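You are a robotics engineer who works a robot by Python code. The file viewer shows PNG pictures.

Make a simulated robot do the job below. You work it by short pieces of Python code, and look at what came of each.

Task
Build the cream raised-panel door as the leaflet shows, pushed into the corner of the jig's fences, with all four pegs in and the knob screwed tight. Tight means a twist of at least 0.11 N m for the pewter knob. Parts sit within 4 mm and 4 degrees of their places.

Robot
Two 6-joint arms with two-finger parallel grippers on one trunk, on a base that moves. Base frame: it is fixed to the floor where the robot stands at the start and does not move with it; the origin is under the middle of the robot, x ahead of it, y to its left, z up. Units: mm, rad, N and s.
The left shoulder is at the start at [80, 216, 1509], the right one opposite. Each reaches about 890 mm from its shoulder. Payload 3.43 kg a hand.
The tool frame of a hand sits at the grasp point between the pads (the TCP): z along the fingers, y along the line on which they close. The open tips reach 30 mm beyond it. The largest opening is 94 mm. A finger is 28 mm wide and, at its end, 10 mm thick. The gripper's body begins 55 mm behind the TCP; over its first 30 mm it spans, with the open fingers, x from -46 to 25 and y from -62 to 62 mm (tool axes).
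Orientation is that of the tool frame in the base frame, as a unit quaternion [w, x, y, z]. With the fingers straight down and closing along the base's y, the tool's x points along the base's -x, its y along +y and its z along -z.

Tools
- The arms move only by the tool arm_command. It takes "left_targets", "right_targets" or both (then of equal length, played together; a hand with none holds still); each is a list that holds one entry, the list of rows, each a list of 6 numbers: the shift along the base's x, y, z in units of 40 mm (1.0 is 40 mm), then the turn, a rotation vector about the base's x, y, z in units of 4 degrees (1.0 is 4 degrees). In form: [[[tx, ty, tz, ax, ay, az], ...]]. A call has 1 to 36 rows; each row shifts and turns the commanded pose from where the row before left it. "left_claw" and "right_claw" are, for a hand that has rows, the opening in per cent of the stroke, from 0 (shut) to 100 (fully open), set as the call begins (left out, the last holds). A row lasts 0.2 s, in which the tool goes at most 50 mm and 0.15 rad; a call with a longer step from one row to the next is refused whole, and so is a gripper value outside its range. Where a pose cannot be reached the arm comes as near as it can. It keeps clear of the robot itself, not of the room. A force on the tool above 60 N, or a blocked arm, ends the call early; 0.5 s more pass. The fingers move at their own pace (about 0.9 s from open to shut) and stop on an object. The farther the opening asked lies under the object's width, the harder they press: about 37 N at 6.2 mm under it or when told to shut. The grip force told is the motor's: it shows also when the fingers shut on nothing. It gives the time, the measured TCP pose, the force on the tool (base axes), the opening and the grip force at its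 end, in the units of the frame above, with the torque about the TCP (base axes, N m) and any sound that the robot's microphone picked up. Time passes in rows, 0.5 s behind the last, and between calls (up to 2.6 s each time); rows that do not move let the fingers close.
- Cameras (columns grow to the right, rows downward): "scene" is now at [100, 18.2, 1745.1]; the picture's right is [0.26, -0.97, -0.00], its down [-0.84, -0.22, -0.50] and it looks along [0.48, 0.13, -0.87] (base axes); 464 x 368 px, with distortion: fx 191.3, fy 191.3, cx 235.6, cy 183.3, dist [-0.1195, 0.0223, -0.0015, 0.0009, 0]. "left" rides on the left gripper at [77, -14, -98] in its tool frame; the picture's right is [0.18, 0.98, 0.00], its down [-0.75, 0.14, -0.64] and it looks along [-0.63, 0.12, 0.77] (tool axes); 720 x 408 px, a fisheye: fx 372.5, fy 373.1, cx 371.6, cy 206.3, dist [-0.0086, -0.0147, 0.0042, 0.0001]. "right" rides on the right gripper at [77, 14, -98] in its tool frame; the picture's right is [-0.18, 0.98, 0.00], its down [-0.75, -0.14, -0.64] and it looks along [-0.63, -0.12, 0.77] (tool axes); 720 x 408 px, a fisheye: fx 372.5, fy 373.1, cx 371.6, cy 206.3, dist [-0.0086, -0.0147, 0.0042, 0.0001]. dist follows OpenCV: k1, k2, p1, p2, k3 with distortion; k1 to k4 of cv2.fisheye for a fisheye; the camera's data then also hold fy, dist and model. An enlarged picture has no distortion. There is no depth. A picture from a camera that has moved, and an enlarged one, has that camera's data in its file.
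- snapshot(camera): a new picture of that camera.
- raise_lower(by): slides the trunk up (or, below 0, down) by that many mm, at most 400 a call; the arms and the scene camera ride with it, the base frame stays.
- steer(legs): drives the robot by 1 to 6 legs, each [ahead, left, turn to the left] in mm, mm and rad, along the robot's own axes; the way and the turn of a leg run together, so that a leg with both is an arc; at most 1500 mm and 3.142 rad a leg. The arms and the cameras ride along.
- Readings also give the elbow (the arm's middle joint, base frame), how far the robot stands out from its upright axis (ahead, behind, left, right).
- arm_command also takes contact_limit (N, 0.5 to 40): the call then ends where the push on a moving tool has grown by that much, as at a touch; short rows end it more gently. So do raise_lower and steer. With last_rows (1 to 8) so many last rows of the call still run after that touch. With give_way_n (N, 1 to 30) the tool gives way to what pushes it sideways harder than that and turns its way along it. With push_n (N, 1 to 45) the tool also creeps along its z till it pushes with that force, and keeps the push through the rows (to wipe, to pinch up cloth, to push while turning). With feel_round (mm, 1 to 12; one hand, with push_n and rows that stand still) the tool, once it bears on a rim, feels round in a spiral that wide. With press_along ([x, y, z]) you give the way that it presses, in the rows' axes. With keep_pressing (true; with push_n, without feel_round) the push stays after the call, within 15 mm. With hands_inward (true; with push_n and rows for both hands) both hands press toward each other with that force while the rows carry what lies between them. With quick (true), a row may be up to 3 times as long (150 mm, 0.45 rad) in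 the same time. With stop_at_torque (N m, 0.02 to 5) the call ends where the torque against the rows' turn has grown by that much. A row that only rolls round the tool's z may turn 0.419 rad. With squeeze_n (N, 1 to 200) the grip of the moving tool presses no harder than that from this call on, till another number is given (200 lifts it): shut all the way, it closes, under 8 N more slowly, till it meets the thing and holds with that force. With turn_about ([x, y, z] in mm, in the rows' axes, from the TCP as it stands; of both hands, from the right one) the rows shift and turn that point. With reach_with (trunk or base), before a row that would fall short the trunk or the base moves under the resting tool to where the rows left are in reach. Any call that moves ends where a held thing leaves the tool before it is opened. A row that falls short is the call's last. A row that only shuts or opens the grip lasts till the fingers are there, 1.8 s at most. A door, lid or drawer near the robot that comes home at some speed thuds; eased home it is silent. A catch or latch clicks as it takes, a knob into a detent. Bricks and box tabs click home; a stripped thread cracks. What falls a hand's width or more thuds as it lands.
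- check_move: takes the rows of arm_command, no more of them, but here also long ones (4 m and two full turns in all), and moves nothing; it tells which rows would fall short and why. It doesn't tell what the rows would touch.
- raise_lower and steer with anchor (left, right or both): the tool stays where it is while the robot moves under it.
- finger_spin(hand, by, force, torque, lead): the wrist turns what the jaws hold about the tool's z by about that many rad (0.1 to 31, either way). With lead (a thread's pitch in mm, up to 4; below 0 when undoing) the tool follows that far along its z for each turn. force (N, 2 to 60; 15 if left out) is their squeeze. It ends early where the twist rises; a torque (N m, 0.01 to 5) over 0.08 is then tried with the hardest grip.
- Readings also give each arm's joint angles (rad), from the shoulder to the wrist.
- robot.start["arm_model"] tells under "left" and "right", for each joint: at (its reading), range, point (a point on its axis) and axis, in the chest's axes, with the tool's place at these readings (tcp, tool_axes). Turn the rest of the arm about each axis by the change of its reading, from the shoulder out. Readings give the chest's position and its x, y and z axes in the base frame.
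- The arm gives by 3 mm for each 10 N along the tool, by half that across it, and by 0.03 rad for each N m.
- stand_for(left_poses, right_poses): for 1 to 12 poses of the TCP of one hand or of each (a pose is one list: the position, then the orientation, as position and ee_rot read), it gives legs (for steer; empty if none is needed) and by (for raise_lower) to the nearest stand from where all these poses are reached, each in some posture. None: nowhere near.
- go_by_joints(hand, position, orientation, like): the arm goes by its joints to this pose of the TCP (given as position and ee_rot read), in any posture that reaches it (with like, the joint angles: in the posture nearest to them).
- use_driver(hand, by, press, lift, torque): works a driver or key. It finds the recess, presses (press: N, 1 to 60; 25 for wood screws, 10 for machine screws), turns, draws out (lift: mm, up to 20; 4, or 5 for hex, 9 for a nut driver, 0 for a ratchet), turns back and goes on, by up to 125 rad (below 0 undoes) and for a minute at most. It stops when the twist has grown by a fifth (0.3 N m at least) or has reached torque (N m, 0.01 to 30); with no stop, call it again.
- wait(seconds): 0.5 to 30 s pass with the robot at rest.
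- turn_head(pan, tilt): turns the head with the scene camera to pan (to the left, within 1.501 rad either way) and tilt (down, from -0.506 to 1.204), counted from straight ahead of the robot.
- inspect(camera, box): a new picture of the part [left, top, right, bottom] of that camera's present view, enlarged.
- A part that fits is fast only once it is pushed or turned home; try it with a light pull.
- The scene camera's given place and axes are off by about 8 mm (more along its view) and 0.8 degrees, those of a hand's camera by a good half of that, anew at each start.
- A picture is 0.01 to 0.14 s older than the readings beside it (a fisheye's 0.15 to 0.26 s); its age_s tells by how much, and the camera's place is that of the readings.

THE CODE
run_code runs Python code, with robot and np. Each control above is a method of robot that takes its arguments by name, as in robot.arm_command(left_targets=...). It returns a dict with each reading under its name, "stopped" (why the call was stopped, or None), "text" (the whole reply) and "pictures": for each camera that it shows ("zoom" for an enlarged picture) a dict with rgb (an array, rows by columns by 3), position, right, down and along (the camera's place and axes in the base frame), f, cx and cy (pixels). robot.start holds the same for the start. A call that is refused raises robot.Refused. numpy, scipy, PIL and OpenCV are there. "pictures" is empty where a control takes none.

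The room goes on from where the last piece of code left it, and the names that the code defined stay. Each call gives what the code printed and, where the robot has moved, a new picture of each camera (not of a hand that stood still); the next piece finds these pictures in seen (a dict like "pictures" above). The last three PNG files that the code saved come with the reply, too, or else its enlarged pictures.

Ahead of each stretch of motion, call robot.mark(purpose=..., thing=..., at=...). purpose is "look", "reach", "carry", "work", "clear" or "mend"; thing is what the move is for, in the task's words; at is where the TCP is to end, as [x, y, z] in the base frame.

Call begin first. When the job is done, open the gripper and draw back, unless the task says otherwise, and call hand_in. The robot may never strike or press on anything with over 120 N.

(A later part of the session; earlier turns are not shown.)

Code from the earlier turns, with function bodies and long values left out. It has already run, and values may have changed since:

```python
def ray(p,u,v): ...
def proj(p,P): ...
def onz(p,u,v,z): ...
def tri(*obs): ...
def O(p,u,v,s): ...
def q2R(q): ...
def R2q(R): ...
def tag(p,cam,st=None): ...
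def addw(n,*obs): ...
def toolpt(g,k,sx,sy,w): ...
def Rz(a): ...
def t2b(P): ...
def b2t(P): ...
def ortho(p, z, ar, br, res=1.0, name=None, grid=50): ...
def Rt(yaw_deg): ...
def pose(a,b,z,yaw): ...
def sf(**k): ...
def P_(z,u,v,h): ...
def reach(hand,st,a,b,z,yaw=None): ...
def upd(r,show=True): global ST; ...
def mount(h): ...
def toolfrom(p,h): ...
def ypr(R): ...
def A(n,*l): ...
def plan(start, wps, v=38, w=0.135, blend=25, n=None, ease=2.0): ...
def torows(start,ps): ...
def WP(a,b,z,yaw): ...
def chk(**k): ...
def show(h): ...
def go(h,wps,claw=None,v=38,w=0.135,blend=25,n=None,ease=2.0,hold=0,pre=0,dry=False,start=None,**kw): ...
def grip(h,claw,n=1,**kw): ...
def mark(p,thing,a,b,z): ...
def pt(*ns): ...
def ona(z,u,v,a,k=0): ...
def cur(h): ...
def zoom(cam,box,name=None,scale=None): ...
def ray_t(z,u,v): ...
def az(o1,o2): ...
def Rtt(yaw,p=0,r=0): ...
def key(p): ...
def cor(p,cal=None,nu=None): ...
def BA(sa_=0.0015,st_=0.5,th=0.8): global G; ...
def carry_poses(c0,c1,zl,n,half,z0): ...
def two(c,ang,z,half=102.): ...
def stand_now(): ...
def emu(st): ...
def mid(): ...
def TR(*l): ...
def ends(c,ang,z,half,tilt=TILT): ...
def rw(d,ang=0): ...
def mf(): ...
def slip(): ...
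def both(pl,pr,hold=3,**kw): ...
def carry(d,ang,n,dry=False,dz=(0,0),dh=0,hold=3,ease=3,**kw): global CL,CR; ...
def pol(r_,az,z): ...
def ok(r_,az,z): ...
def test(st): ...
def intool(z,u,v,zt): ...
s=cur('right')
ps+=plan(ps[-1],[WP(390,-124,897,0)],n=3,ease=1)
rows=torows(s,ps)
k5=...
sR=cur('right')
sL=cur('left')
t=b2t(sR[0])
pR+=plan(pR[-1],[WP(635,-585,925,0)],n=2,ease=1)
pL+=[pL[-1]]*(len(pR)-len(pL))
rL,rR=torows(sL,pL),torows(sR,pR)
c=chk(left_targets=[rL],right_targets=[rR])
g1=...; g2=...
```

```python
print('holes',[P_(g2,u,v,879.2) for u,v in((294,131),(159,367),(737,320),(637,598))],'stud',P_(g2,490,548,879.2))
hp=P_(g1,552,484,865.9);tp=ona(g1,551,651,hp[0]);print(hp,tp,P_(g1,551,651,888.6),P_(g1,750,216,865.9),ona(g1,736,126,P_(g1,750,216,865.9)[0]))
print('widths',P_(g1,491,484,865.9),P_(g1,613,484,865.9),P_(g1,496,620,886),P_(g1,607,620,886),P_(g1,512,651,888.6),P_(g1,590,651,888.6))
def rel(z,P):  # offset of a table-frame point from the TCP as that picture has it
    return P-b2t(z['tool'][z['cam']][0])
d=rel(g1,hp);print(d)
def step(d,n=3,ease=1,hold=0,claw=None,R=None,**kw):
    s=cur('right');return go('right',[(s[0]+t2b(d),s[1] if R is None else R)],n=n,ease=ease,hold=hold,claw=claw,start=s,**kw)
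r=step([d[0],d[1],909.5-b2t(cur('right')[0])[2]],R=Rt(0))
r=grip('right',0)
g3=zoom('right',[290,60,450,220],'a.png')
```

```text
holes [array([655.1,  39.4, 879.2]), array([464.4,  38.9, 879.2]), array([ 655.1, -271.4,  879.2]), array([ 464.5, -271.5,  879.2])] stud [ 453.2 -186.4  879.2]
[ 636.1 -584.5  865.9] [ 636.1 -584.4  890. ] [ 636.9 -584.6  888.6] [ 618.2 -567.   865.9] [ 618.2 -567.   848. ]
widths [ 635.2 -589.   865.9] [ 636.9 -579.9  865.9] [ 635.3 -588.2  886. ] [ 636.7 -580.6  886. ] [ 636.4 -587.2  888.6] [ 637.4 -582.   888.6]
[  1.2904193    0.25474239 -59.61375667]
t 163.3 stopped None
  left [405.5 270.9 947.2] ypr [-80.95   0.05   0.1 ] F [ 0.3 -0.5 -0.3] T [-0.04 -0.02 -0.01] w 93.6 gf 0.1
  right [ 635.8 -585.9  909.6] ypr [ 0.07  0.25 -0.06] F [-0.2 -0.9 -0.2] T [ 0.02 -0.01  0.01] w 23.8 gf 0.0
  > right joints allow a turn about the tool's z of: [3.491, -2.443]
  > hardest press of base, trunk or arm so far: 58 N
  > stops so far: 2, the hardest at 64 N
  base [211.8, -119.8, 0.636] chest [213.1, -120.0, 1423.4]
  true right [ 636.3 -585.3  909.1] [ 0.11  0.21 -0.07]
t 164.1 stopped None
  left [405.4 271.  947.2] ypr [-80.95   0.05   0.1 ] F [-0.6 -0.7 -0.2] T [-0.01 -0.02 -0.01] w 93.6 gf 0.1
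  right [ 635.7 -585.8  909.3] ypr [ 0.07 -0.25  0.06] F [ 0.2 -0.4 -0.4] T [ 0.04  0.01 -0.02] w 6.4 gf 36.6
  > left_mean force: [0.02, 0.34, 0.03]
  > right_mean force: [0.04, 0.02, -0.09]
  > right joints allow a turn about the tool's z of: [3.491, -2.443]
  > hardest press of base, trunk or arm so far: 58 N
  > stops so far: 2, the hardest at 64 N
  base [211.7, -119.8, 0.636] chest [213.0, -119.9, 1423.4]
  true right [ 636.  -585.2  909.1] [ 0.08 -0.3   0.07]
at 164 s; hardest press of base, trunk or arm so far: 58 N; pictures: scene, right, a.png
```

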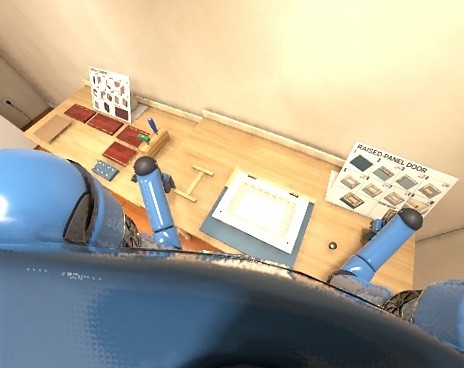

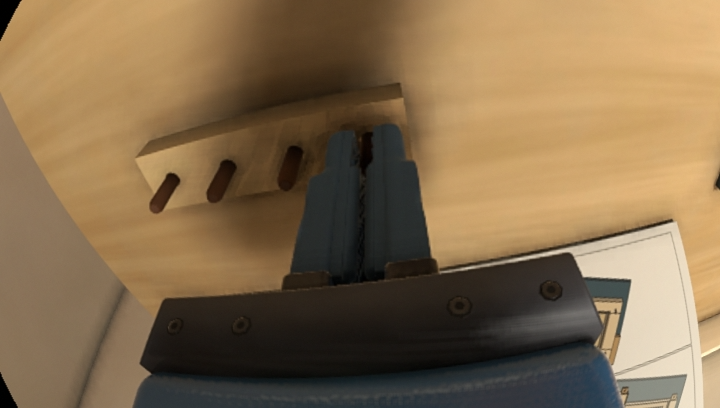

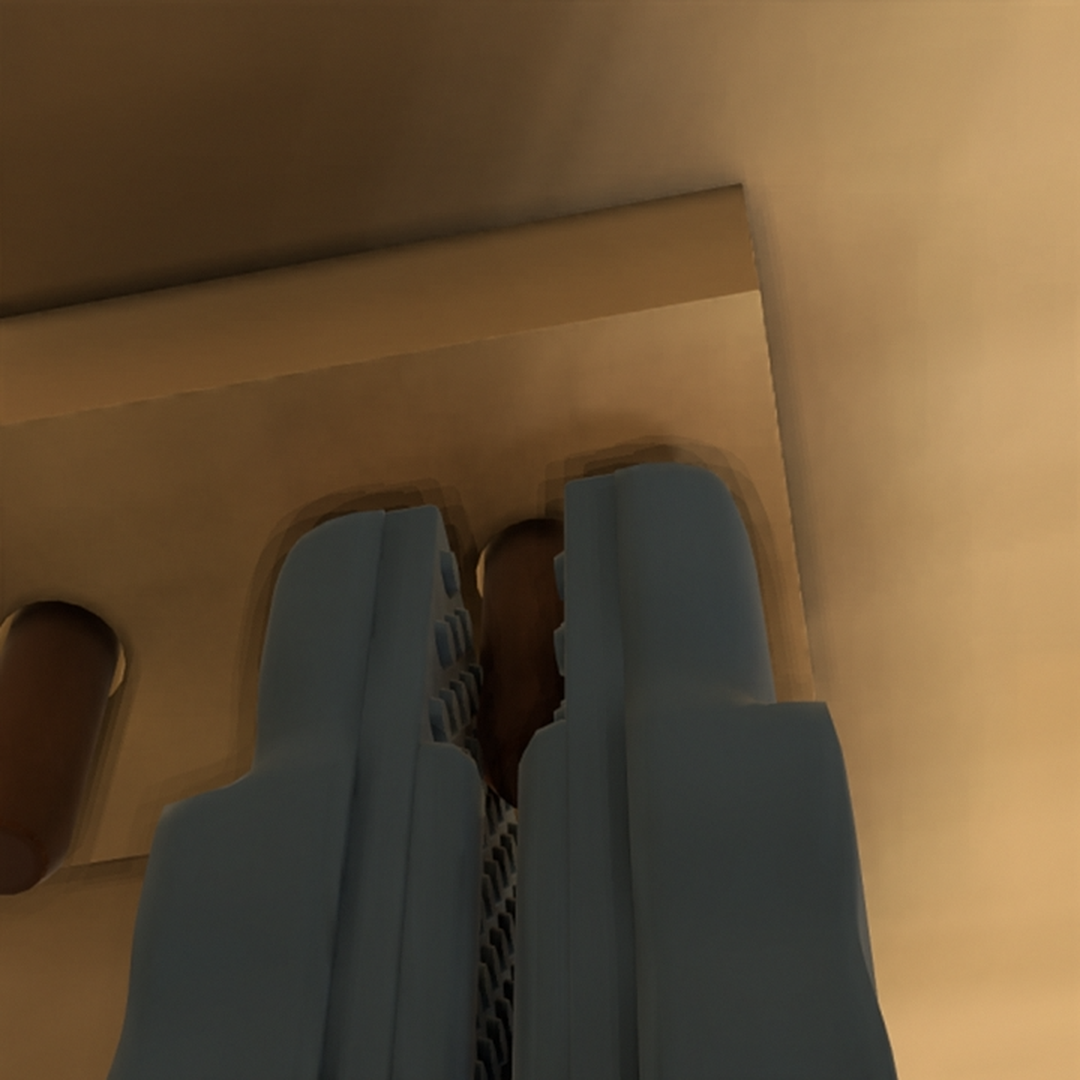

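```python
import inspect as _i
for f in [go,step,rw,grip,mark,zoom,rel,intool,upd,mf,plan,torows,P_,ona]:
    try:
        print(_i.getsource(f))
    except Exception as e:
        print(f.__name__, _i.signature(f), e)
show('right')
z0=zoom('right',[290,60,450,220],'peg0_held')
```

```text
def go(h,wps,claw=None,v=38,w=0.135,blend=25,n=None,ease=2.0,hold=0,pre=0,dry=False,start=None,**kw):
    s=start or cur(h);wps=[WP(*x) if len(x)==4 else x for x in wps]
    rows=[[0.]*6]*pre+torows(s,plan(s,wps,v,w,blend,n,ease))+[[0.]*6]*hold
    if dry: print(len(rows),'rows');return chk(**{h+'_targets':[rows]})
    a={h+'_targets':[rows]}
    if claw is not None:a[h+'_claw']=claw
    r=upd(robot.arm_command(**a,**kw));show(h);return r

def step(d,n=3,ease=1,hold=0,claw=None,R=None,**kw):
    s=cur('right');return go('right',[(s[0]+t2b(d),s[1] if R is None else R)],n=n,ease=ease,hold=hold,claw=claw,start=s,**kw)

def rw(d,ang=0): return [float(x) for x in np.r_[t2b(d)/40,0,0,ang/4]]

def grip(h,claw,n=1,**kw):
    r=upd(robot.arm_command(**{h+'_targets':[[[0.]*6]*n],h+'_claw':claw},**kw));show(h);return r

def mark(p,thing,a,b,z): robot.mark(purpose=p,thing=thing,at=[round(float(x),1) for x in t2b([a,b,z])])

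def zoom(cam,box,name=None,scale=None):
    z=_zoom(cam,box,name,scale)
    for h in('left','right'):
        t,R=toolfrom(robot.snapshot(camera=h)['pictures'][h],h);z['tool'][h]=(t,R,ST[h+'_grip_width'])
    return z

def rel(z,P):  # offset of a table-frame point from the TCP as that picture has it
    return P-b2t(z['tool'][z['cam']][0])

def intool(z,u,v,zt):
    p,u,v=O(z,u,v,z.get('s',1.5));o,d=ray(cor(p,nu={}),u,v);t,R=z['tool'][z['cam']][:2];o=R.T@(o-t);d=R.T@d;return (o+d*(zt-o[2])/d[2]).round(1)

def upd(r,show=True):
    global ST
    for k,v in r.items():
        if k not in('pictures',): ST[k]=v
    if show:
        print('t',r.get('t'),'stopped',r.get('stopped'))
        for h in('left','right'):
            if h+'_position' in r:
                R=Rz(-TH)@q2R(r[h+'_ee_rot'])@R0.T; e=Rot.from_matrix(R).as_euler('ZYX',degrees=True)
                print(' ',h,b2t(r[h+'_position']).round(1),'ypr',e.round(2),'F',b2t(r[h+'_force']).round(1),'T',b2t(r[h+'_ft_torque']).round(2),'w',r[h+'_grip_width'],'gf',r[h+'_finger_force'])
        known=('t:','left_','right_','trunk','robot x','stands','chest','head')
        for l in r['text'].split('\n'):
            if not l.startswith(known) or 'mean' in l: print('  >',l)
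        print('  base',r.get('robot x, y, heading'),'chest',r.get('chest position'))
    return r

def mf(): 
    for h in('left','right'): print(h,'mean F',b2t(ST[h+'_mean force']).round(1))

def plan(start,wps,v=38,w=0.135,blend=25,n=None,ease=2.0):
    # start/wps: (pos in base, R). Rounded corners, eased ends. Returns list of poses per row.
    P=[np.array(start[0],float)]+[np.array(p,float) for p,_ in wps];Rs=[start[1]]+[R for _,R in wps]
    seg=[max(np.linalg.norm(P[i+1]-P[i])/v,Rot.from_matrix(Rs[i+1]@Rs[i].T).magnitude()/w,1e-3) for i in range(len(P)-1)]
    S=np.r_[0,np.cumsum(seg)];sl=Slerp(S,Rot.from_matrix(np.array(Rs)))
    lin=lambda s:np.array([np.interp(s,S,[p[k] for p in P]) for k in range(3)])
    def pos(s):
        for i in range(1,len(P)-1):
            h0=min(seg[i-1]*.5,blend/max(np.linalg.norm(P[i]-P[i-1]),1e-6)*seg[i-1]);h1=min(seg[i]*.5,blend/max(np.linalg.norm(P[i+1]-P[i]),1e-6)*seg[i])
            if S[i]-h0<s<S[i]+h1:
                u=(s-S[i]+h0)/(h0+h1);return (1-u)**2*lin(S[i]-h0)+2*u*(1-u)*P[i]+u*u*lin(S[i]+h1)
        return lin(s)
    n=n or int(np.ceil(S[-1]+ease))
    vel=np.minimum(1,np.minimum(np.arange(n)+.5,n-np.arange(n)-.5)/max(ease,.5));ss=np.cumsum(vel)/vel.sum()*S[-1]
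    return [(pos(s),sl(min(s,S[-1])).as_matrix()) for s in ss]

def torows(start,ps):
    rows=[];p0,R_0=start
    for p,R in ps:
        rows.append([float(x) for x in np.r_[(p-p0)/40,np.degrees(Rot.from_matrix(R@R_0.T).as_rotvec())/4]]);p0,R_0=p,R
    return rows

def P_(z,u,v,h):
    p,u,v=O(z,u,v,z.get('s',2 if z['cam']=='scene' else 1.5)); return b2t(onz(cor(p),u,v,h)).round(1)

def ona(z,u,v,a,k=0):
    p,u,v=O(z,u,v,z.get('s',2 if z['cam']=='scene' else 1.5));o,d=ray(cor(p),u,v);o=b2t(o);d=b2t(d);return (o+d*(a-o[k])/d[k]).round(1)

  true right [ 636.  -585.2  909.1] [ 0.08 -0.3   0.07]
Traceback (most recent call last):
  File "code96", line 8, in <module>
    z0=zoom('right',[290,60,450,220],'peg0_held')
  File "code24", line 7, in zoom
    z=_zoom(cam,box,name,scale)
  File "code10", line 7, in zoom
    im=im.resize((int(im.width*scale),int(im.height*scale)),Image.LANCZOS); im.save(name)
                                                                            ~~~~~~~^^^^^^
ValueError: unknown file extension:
at 164 s; hardest press of base, trunk or arm so far: 58 N; pictures: 753_zoom.png
```

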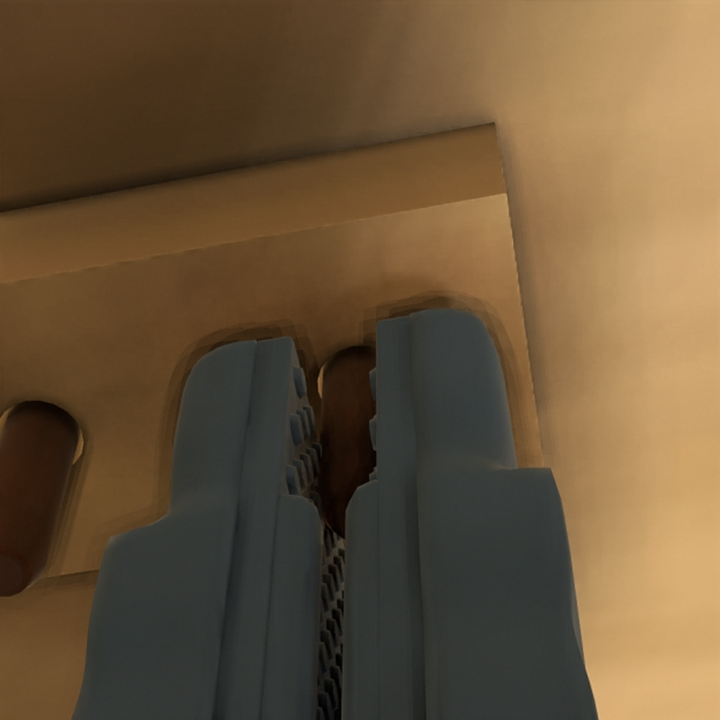

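```python
wps=[(636,-585.2,955,0),(655.3,39.4,955,0),(655.3,39.4,945,0)]
print(go('right',wps,v=42,blend=14,dry=True))
mark('carry','peg',655.3,39.4,915)
s=cur('right')
ps=plan(s,[WP(*w) for w in wps],v=42,blend=14)
print(np.array([b2t(p) for p,_ in ps]).round(1))
```

```text
19 rows
every row is in reach
{'stopped': None, 'text': 'every row is in reach', 'every row is in reach': '', 'pictures': {}}
[[ 636.  -585.2  919.1]
 [ 636.  -584.   947.9]
 [ 637.1 -551.   955. ]
 [ 638.3 -511.   955. ]
 [ 639.5 -471.   955. ]
 [ 640.8 -431.   955. ]
 [ 642.  -390.9  955. ]
 [ 643.2 -350.9  955. ]
 [ 644.5 -310.9  955. ]
 [ 645.7 -270.8  955. ]
 [ 647.  -230.8  955. ]
 [ 648.2 -190.8  955. ]
 [ 649.4 -150.8  955. ]
 [ 650.7 -110.7  955. ]
 [ 651.9  -70.7  955. ]
 [ 653.1  -30.7  955. ]
 [ 654.4    9.4  955. ]
 [ 655.3   38.4  952.3]
 [ 655.3   39.4  945. ]]
at 164 s; hardest press of base, trunk or arm so far: 58 N; pictures: scene
```

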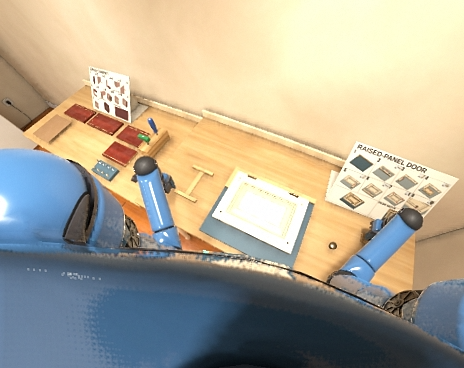

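```python
def seq(pts,R=None,start=None):
    s=start or cur('right')
    return torows(s,[(t2b(np.array(p[:3],float)),Rt(p[3]) if len(p)>3 else (R if R is not None else Rt(0))) for p in pts])
def carry_pts(p0,p1,zc=955,zend=946,v=42):
    # straight up, level flight with eased ends, easing down to the hover
    p0=np.array(p0,float);p1=np.array(p1,float)
    pts=[(p0[0],p0[1],p0[2]+dz) for dz in(4,13,25)]
    L=np.linalg.norm(p1[:2]-p0[:2]);n=int(np.ceil(L/v+3))
    vel=np.minimum(1,np.minimum(np.arange(n)+.3,n-np.arange(n)-.6)/3.0);ss=np.cumsum(vel)/vel.sum()
    for i,s_ in enumerate(ss):
        xy=p0[:2]+(p1[:2]-p0[:2])*s_
        z=[zc-8,zc-1][i] if i<2 else (zc if i<n-3 else zc+(zend-zc)*(i-(n-4))/3)
        pts.append((xy[0],xy[1],z))
    return pts
pts=carry_pts((636,-585.2,909.1),(655.3,39.4))
print(np.array(pts).round(1))
rows=seq(pts);print(chk(right_targets=[rows])['text'])
mark('carry','peg',655.3,39.4,915)
r=upd(robot.arm_command(right_targets=[rows]));show('right')
z1=zoom('right',[290,40,450,200],'p0_hover.png')
```

```text
[[ 636.  -585.2  913.1]
 [ 636.  -585.2  922.1]
 [ 636.  -585.2  934.1]
 [ 636.1 -581.   947. ]
 [ 636.7 -562.5  954. ]
 [ 637.7 -530.   955. ]
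 [ 639.  -487.5  955. ]
 [ 640.3 -445.   955. ]
 [ 641.6 -402.5  955. ]
 [ 643.  -360.   955. ]
 [ 644.3 -317.5  955. ]
 [ 645.6 -275.   955. ]
 [ 646.9 -232.5  955. ]
 [ 648.2 -190.   955. ]
 [ 649.5 -147.6  955. ]
 [ 650.8 -105.1  955. ]
 [ 652.1  -62.6  955. ]
 [ 653.5  -20.1  955. ]
 [ 654.5   13.9  952. ]
 [ 655.1   33.7  949. ]
 [ 655.3   39.4  946. ]]
every row is in reach
every row is in reach
t 168.7 stopped None
  left [405.4 271.1 947.1] ypr [-80.95   0.05   0.1 ] F [-0.3  0.3 -0.2] T [-0.    0.01 -0.01] w 93.6 gf 0.2
  right [656.5  41.1 945.9] ypr [-0.4   0.16 -0.2 ] F [-0.4  1.   0. ] T [-0.03  0.05 -0.01] w 6.4 gf 37.5
  > right joints allow a turn about the tool's z of: [2.094, -3.84]
  > hardest press of base, trunk or arm so far: 58 N
  > stops so far: 2, the hardest at 64 N
  base [211.7, -119.8, 0.636] chest [213.0, -119.8, 1423.4]
  true right [656.2  41.1 945.4] [-0.4   0.11 -0.16]
at 169 s; hardest press of base, trunk or arm so far: 58 N; pictures: scene, right, p0_hover.png
```

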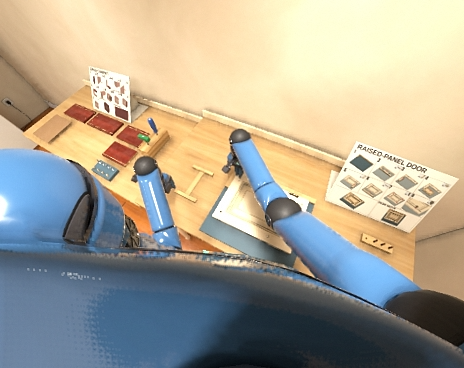

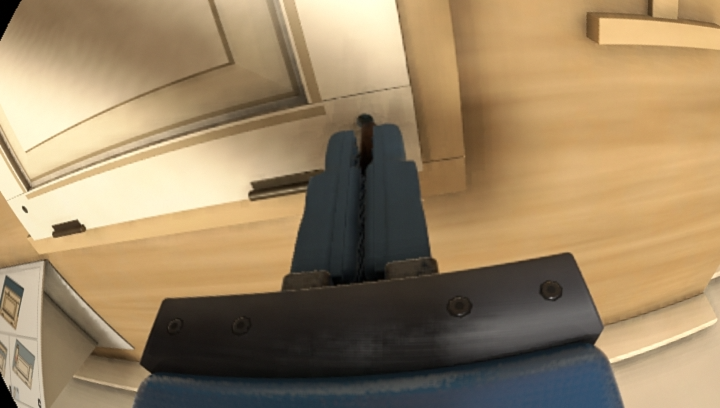

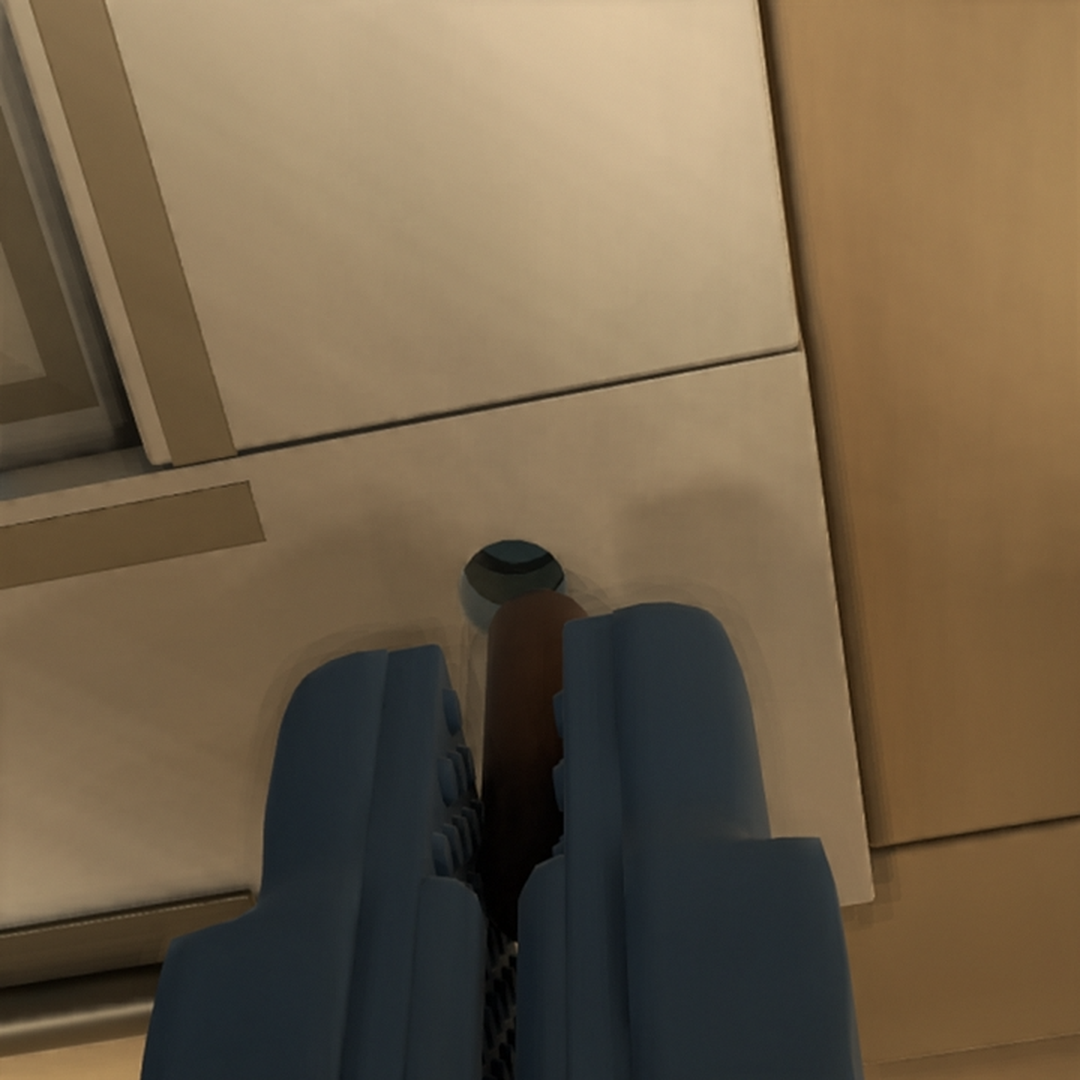

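```python
for uv in[(461,590),(565,577),(513,540),(513,585)]:
    print(uv,P_(z1,*uv,879.2),rel(z1,P_(z1,*uv,879.2)).round(1))
for zt in(50,53,56,59):
    print(zt,intool(z1,541,591,zt),intool(z1,488,640,zt),intool(z1,540,632,zt))
t,R=z1['tool']['right'][:2];print(b2t(t),ypr(R))
from PIL import Image
im=Image.open('p0_hover.png').crop((420,500,660,740)).resize((960,960),Image.LANCZOS);im=Image.fromarray(np.clip((np.array(im)/255.)**0.6*300,0,255).astype('uint8'));im.save('c.png')
```

```text
(461, 590) [656.2  34.2 879.2] [  0.3  -6.9 -65.9]
(565, 577) [656.6  42.5 879.2] [  0.7   1.4 -65.9]
(513, 540) [652.8  39.1 879.2] [ -3.1  -2.  -65.9]
(513, 585) [656.5  38.3 879.2] [  0.6  -2.8 -65.9]
50 [ 6.2  1.1 50. ] [ 3.1 -3.5 50. ] [ 3.   0.4 50. ]
53 [ 4.7  0.8 53. ] [ 1.5 -3.8 53. ] [ 1.5  0.1 53. ]
56 [ 3.3  0.5 56. ] [ 0.  -4.2 56. ] [-0.1 -0.2 56. ]
59 [ 1.8  0.2 59. ] [-1.5 -4.6 59. ] [-1.6 -0.5 59. ]
[655.94725512  41.09791397 945.11100439] [-0.39247144  0.09434906 -0.1495901 ]
at 169 s; hardest press of base, trunk or arm so far: 58 N; pictures: c.png
```

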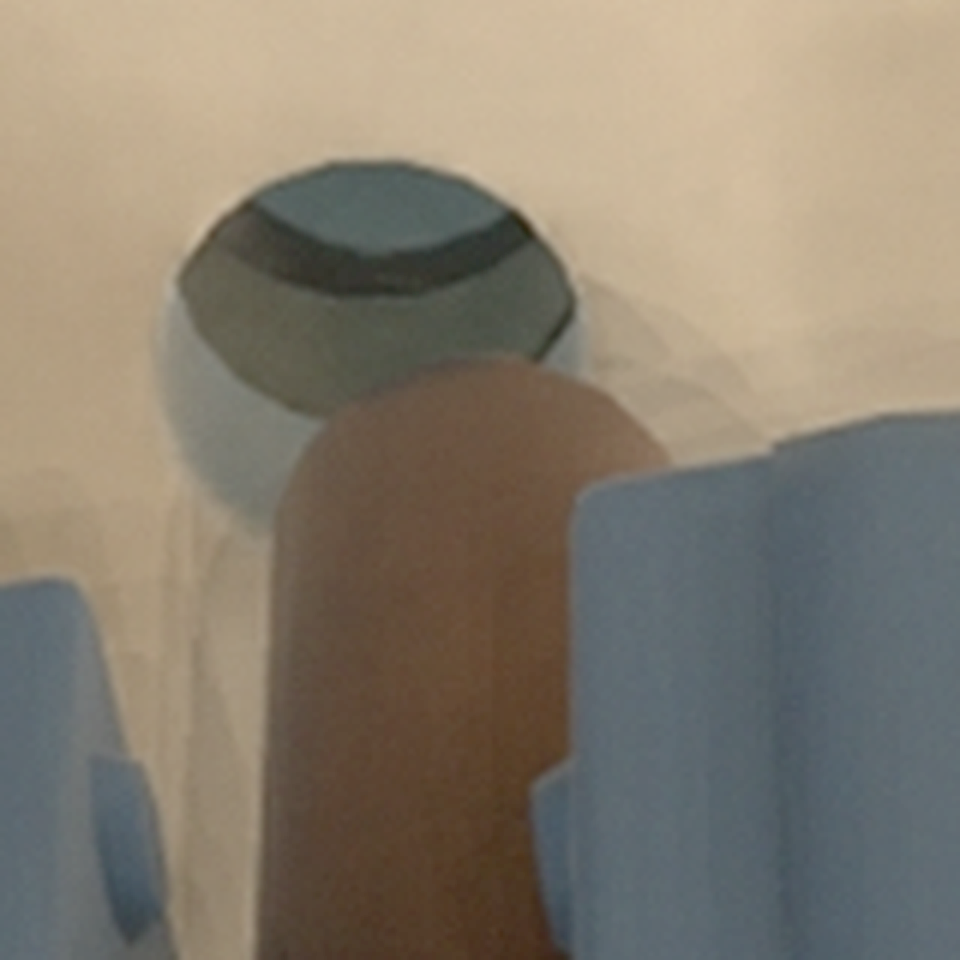

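```python
mark('carry','peg',656.5,38.5,917)
step([0.4,-2.7,-6.5],n=3,R=Rt(0))
z2=zoom('right',[290,40,450,200],'p0_hover2.png')
def crop(name,box=(420,500,660,740),out='c.png'):
    im=Image.open(name).crop(box).resize((960,960),Image.LANCZOS);im=Image.fromarray(np.clip((np.array(im)/255.)**0.6*300,0,255).astype('uint8'));im.save(out)
crop('p0_hover2.png')
```

```text
t 169.9 stopped None
  left [405.5 271.1 947.1] ypr [-80.95  -0.05   0.15] F [ 1.  -0.6  0.5] T [-0.02  0.01  0.  ] w 93.6 gf 0.0
  right [656.1  36.5 937.6] ypr [ 0.07  0.3  -0.29] F [0.  0.8 0. ] T [ 0.    0.   -0.04] w 6.4 gf 37.0
  > right joints allow a turn about the tool's z of: [2.094, -3.84]
  > hardest press of base, trunk or arm so far: 58 N
  > stops so far: 2, the hardest at 64 N
  base [211.7, -119.8, 0.636] chest [213.0, -119.7, 1423.4]
  true right [655.3  37.6 939.2] [ 0.12  0.13 -0.23]
at 170 s; hardest press of base, trunk or arm so far: 58 N; pictures: scene, right, p0_hover2.png, c.png
```

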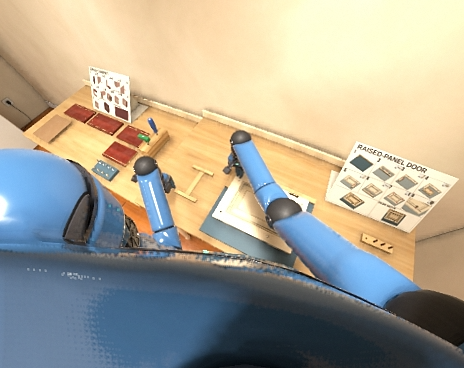

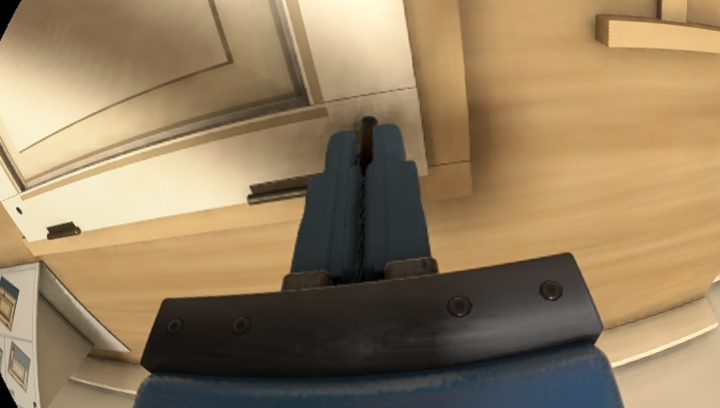

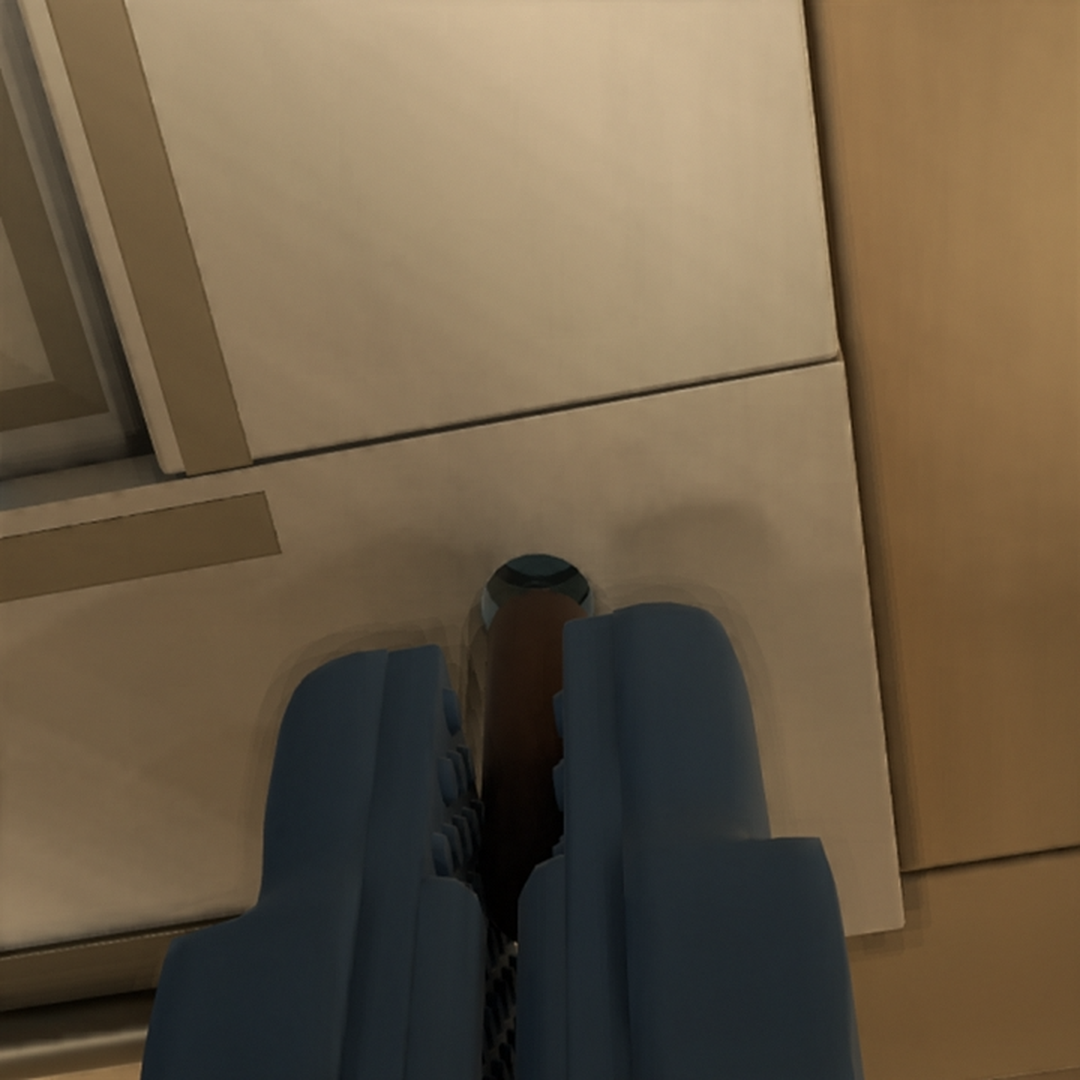

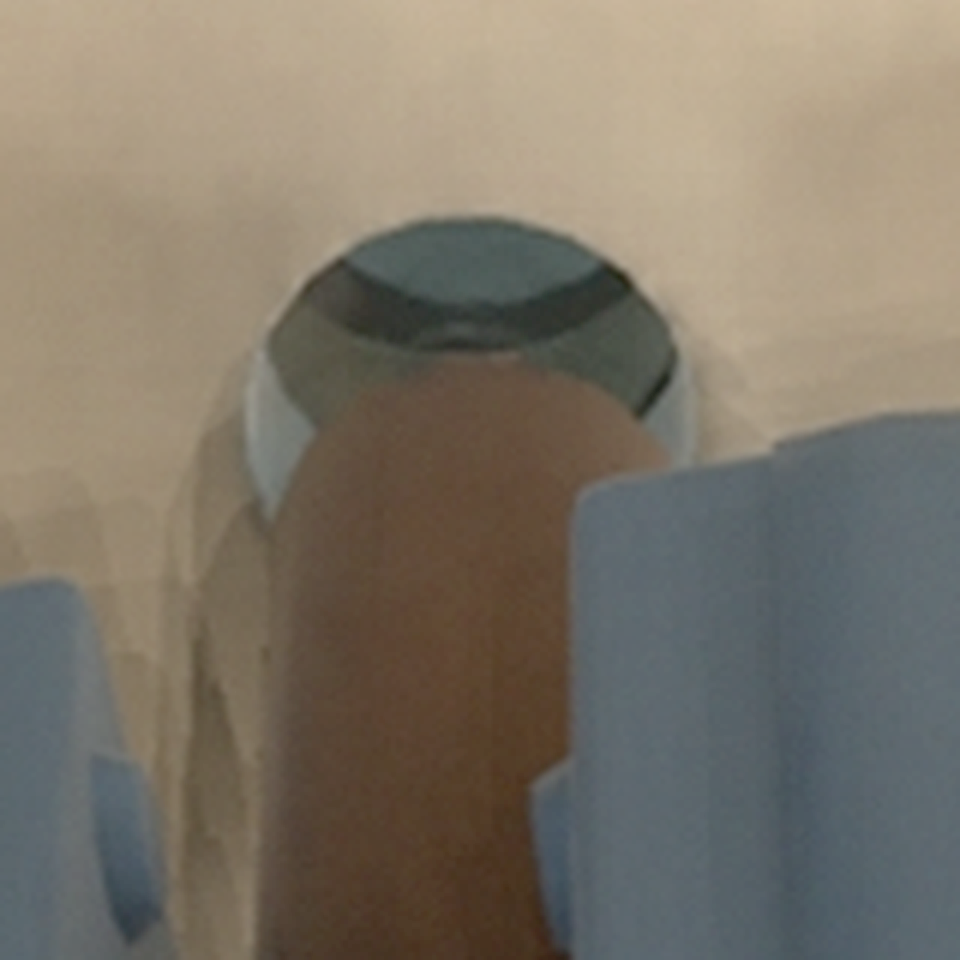

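```python
for uv in[(481,610),(594,598),(537,554),(537.5,604)]:
    print(uv,P_(z2,*uv,879.2),rel(z2,P_(z2,*uv,879.2)).round(1))
t,R=z2['tool']['right'][:2];print(b2t(t),ypr(R), 'tip',b2t(t+R@[0,-0.1,55.6]))
```

```text
(481, 610) [654.7  33.3 879.2] [ -0.1  -5.1 -61.1]
(594, 598) [655.3  42.1 879.2] [  0.5   3.7 -61.1]
(537, 554) [650.9  38.4 879.2] [ -3.9   0.  -61.1]
(537.5, 604) [655.   37.7 879.2] [  0.2  -0.7 -61.1]
[654.80494897  38.37276653 940.27252908] [ 0.14099753  0.05887719 -0.20426939] tip [654.74854916  38.07440424 884.67326831]
at 170 s; hardest press of base, trunk or arm so far: 58 N; pictures: none, as the robot has not moved
```

```python
mark('work','peg',655.2,37.7,916)
rows=[rw([0.1,-0.3,-2.5])]+[rw([0,0,-3])]*8
r=upd(robot.arm_command(right_targets=[rows],contact_limit=10));show('right')
z3=zoom('right',[290,40,450,200],'p0_in.png')
```

```text
t 172.2 stopped None
  left [405.  270.6 947.5] ypr [-80.95   0.05   0.1 ] F [-0.8 -0.6  0.5] T [ 0.01  0.   -0.03] w 93.6 gf 0.0
  right [655.7  37.4 917.7] ypr [ 0.18  0.02 -0.11] F [-0.1 -1.1  8.6] T [-0.08  0.02 -0.01] w 6.4 gf 36.8
  > right joints allow a turn about the tool's z of: [2.094, -3.84]
  > hardest press of base, trunk or arm so far: 58 N
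  > stops so far: 2, the hardest at 64 N
  base [211.8, -119.8, 0.636] chest [213.0, -121.5, 1423.1]
  true right [655.9  37.8 916.3] [ 0.12 -0.01 -0.17]
at 172 s; hardest press of base, trunk or arm so far: 58 N; pictures: scene, right, p0_in.png
```

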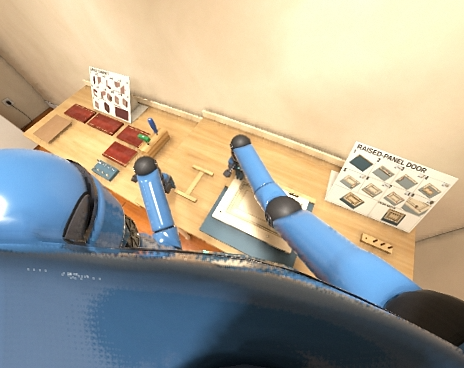

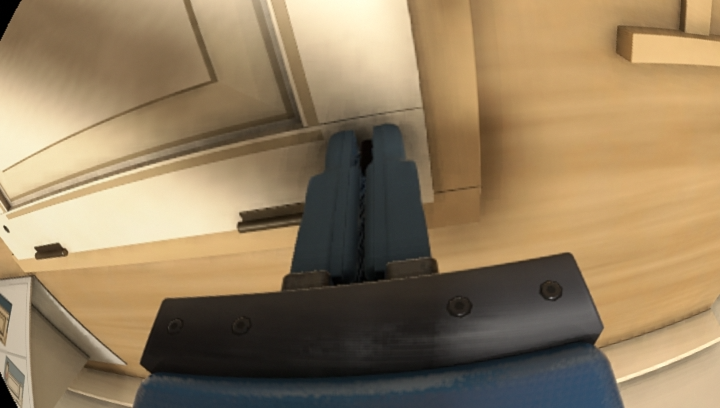

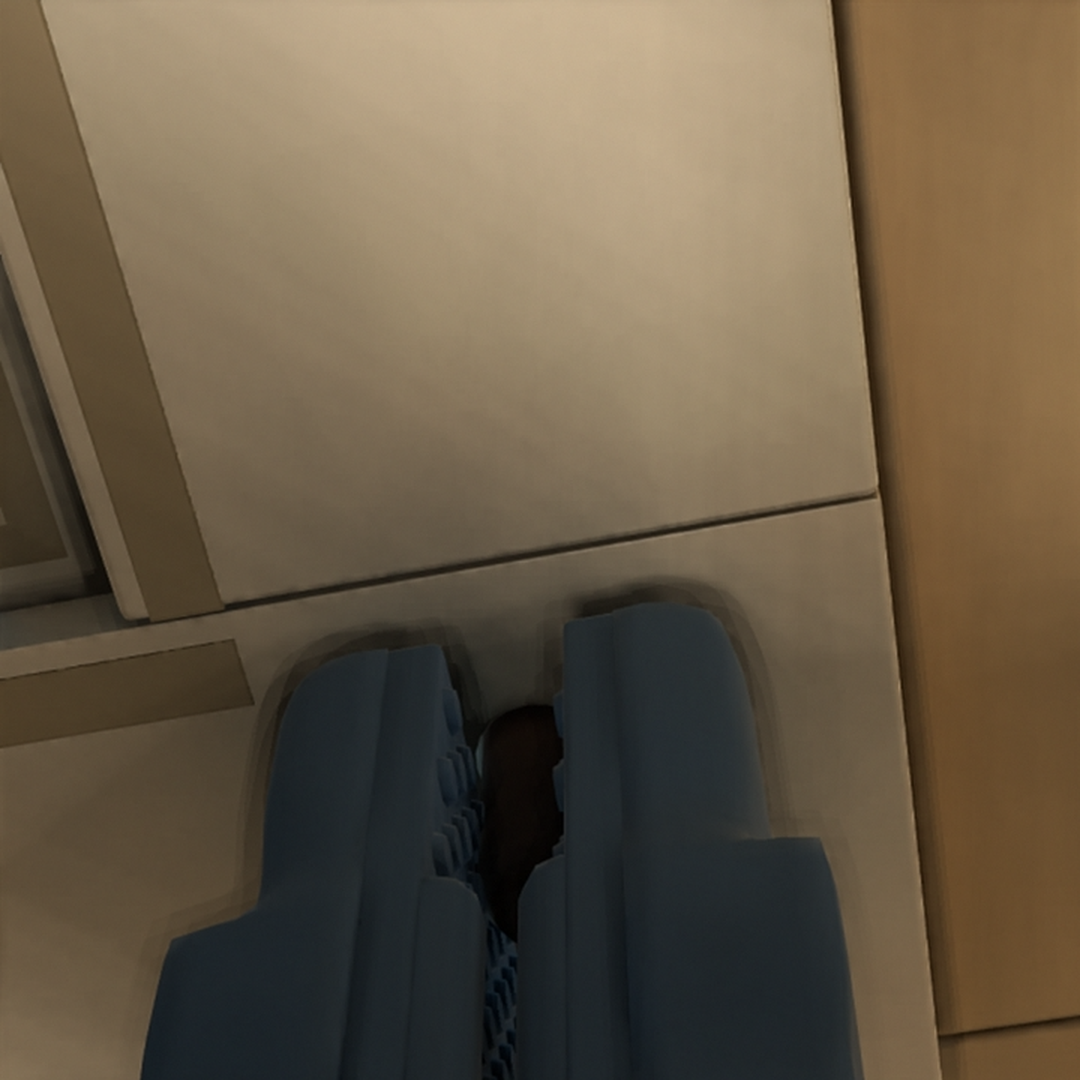

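```python
def avgpos(h='right',n=6):
    P=[b2t(toolfrom(robot.snapshot(camera=h)['pictures'][h],h)[0]) for _ in range(n)];return np.mean(P,0).round(2),np.std(P,0).round(2)
print(avgpos())
r=upd(robot.arm_command(right_targets=[[rw([0,0,-2])]*2+[[0.]*6]*2],contact_limit=16));mf()
print(avgpos())
z4=zoom('right',[290,40,450,200],'p0_in2.png')
```

```text
(array([655.93,  38.08, 915.39]), array([0., 0., 0.]))
t 173.2 stopped None
  left [405.  269.5 949.3] ypr [-80.95   0.01   0.26] F [ 0.8  0.2 -0.3] T [ 0.02  0.   -0.03] w 93.6 gf 0.1
  right [655.8  37.8 917.6] ypr [ 0.18  0.02 -0.11] F [-0.7 -2.7 16.2] T [-0.15  0.04  0.01] w 6.5 gf 36.7
  > left_mean force: [0.05, -0.29, 0.19]
  > right_mean force: [0.8, -2.93, 16.13]
  > right joints allow a turn about the tool's z of: [2.094, -3.84]
  > hardest press of base, trunk or arm so far: 58 N
  > stops so far: 2, the hardest at 64 N
  base [211.7, -119.8, 0.636] chest [211.8, -121.9, 1423.0]
left mean F [-0.1 -0.3  0.2]
right mean F [-0.5 -3.  16.1]
(array([656.  ,  38.48, 915.26]), array([0., 0., 0.]))
at 173 s; hardest press of base, trunk or arm so far: 58 N; pictures: scene, p0_in2.png
```

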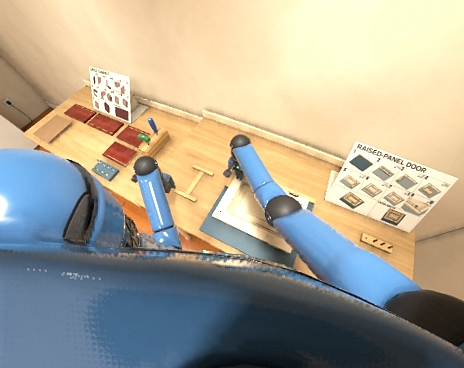

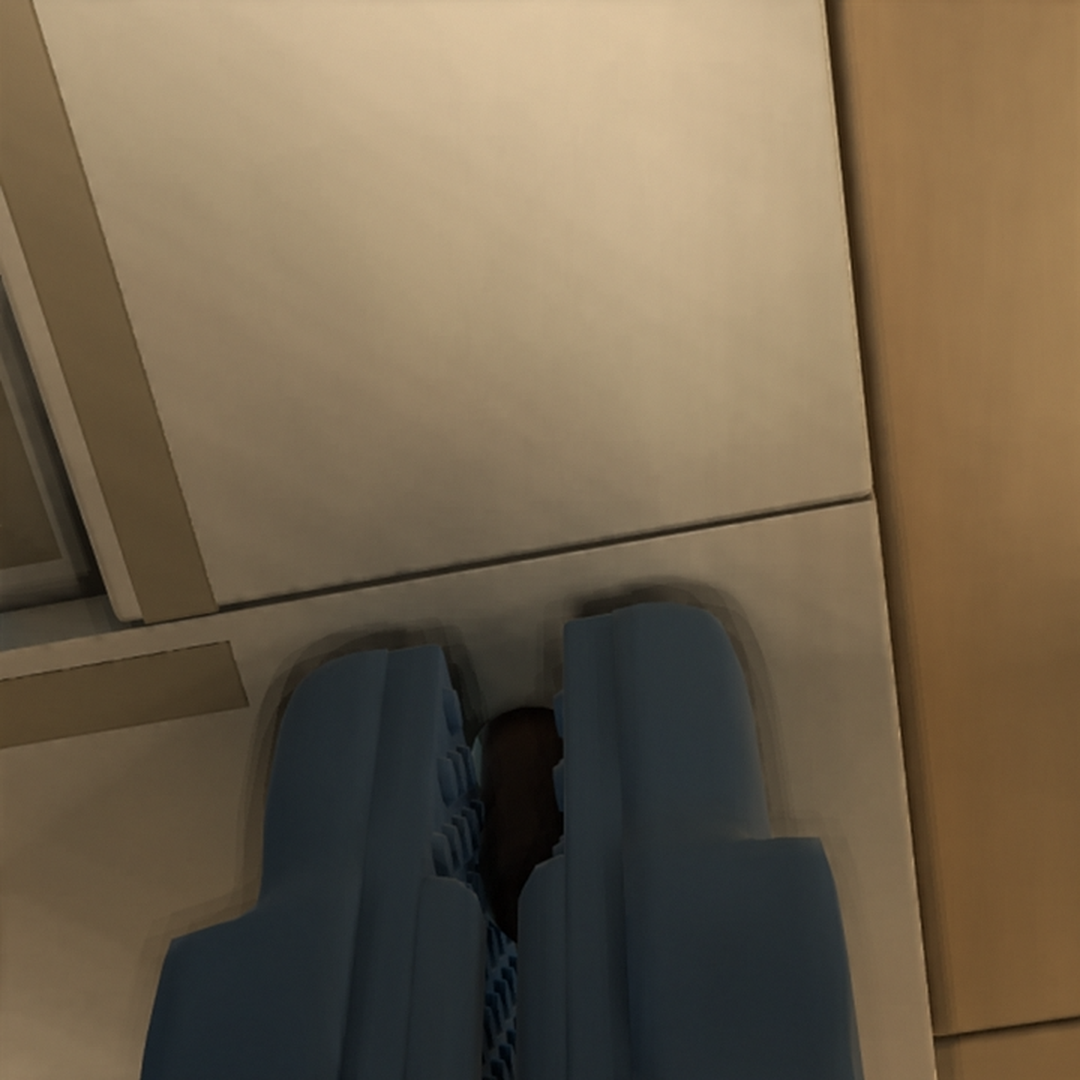

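```python
def fly_pts(p0,p1,zc=952,v=44,up=(6,18),down=(22,10,3,0)):
    p0=np.array(p0,float);p1=np.array(p1,float)
    pts=[(p0[0],p0[1],p0[2]+dz) for dz in up]
    L=np.linalg.norm(p1[:2]-p0[:2]);n=int(np.ceil(L/v+3))
    vel=np.minimum(1,np.minimum(np.arange(n)+.3,n-np.arange(n)-.6)/3.0);ss=np.cumsum(vel)/vel.sum()
    for i,s_ in enumerate(ss):
        xy=p0[:2]+(p1[:2]-p0[:2])*s_
        z=zc-6 if i==0 else (zc-3 if i==n-2 else (zc-10 if i==n-1 else zc))
        pts.append((xy[0],xy[1],z))
    pts+=[(p1[0],p1[1],p1[2]+dz) for dz in down]
    return pts
mark('clear','peg',656,38,917)
r=upd(robot.arm_command(right_targets=[[rw([0,-0.5,4]),rw([0,-0.3,3.5]),[0.]*6]],right_claw=26));show('right')
z5=zoom('right',[290,40,450,200],'p0_open.png')
```

```text
t 174.2 stopped None
  left [405.4 270.6 949.3] ypr [-80.95   0.05   0.1 ] F [-0.3  0.8  0.2] T [0.03 0.02 0.04] w 93.6 gf 0.0
  right [655.5  36.  916.7] ypr [ 0.18 -0.09 -0.14] F [0.2 0.2 0.5] T [-0.01  0.    0.02] w 24.6 gf 0.1
  > right joints allow a turn about the tool's z of: [2.094, -3.84]
  > hardest press of base, trunk or arm so far: 58 N
  > stops so far: 2, the hardest at 64 N
  base [211.7, -119.8, 0.636] chest [213.3, -121.0, 1422.1]
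  true right [655.2  36.3 916.3] [ 0.12 -0.13 -0.21]
at 174 s; hardest press of base, trunk or arm so far: 58 N; pictures: scene, right, p0_open.png
```

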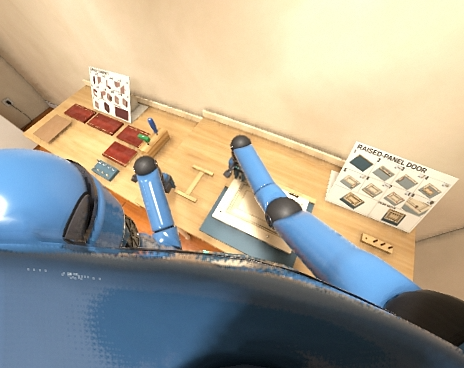

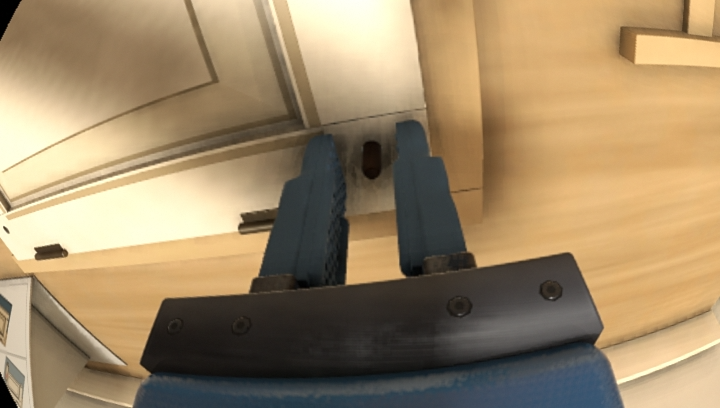

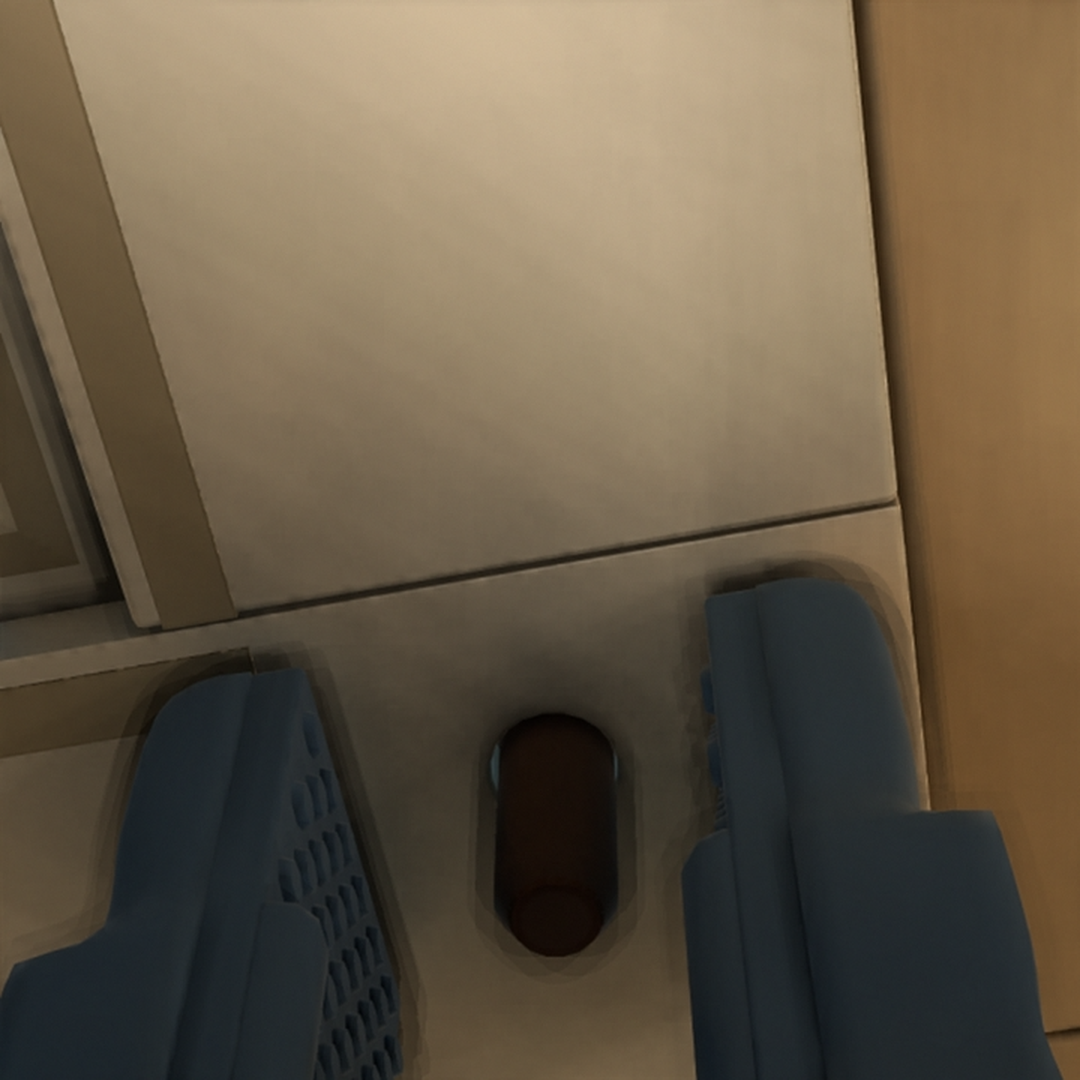

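```python
c=P_(z5,555,768,879.2);print(c,ona(z5,556,921,c[0]))
p=b2t(cur('right')[0]);print(p)
pts=fly_pts(p,(636,-620,909.5));print(np.array(pts).round(1))
rows=seq(pts);print(chk(right_targets=[rows])['text'])
mark('reach','peg',636,-620,909.5)
r=upd(robot.arm_command(right_targets=[rows]));show('right')
z6=zoom('right',[290,40,450,200],'p1_pre.png')
```

```text
[655.8  37.2 879.2] [655.8  37.4 897.7]
[655.22581555  36.34636016 916.31444291]
[[ 655.2   36.3  922.3]
 [ 655.2   36.3  934.3]
 [ 655.1   31.9  946. ]
 [ 654.5   12.5  952. ]
 [ 653.5  -21.7  952. ]
 [ 652.2  -66.3  952. ]
 [ 650.9 -111.   952. ]
 [ 649.6 -155.6  952. ]
 [ 648.3 -200.3  952. ]
 [ 647.  -244.9  952. ]
 [ 645.7 -289.6  952. ]
 [ 644.4 -334.2  952. ]
 [ 643.1 -378.9  952. ]
 [ 641.8 -423.5  952. ]
 [ 640.4 -468.2  952. ]
 [ 639.1 -512.8  952. ]
 [ 637.8 -557.5  952. ]
 [ 636.8 -593.2  952. ]
 [ 636.2 -614.   949. ]
 [ 636.  -620.   942. ]
 [ 636.  -620.   931.5]
 [ 636.  -620.   919.5]
 [ 636.  -620.   912.5]
 [ 636.  -620.   909.5]]
every row is in reach
every row is in reach
t 179.3 stopped None
  left [405.8 270.6 948.9] ypr [-80.95   0.05   0.1 ] F [0.7 0.6 0.2] T [ 0.01 -0.   -0.04] w 93.6 gf 0.2
  right [ 637.1 -619.6  909. ] ypr [0.18 0.06 0.25] F [-0.5  0.2  0. ] T [ 0.01 -0.03  0.01] w 24.6 gf 0.1
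  > right joints allow a turn about the tool's z of: [3.491, -2.443]
  > hardest press of base, trunk or arm so far: 58 N
  > stops so far: 2, the hardest at 64 N
  base [211.7, -119.8, 0.636] chest [213.7, -120.6, 1422.1]
  true right [ 637.  -619.4  908.7] [0.15 0.1  0.25]
at 179 s; hardest press of base, trunk or arm so far: 58 N; pictures: scene, right, p1_pre.png
```

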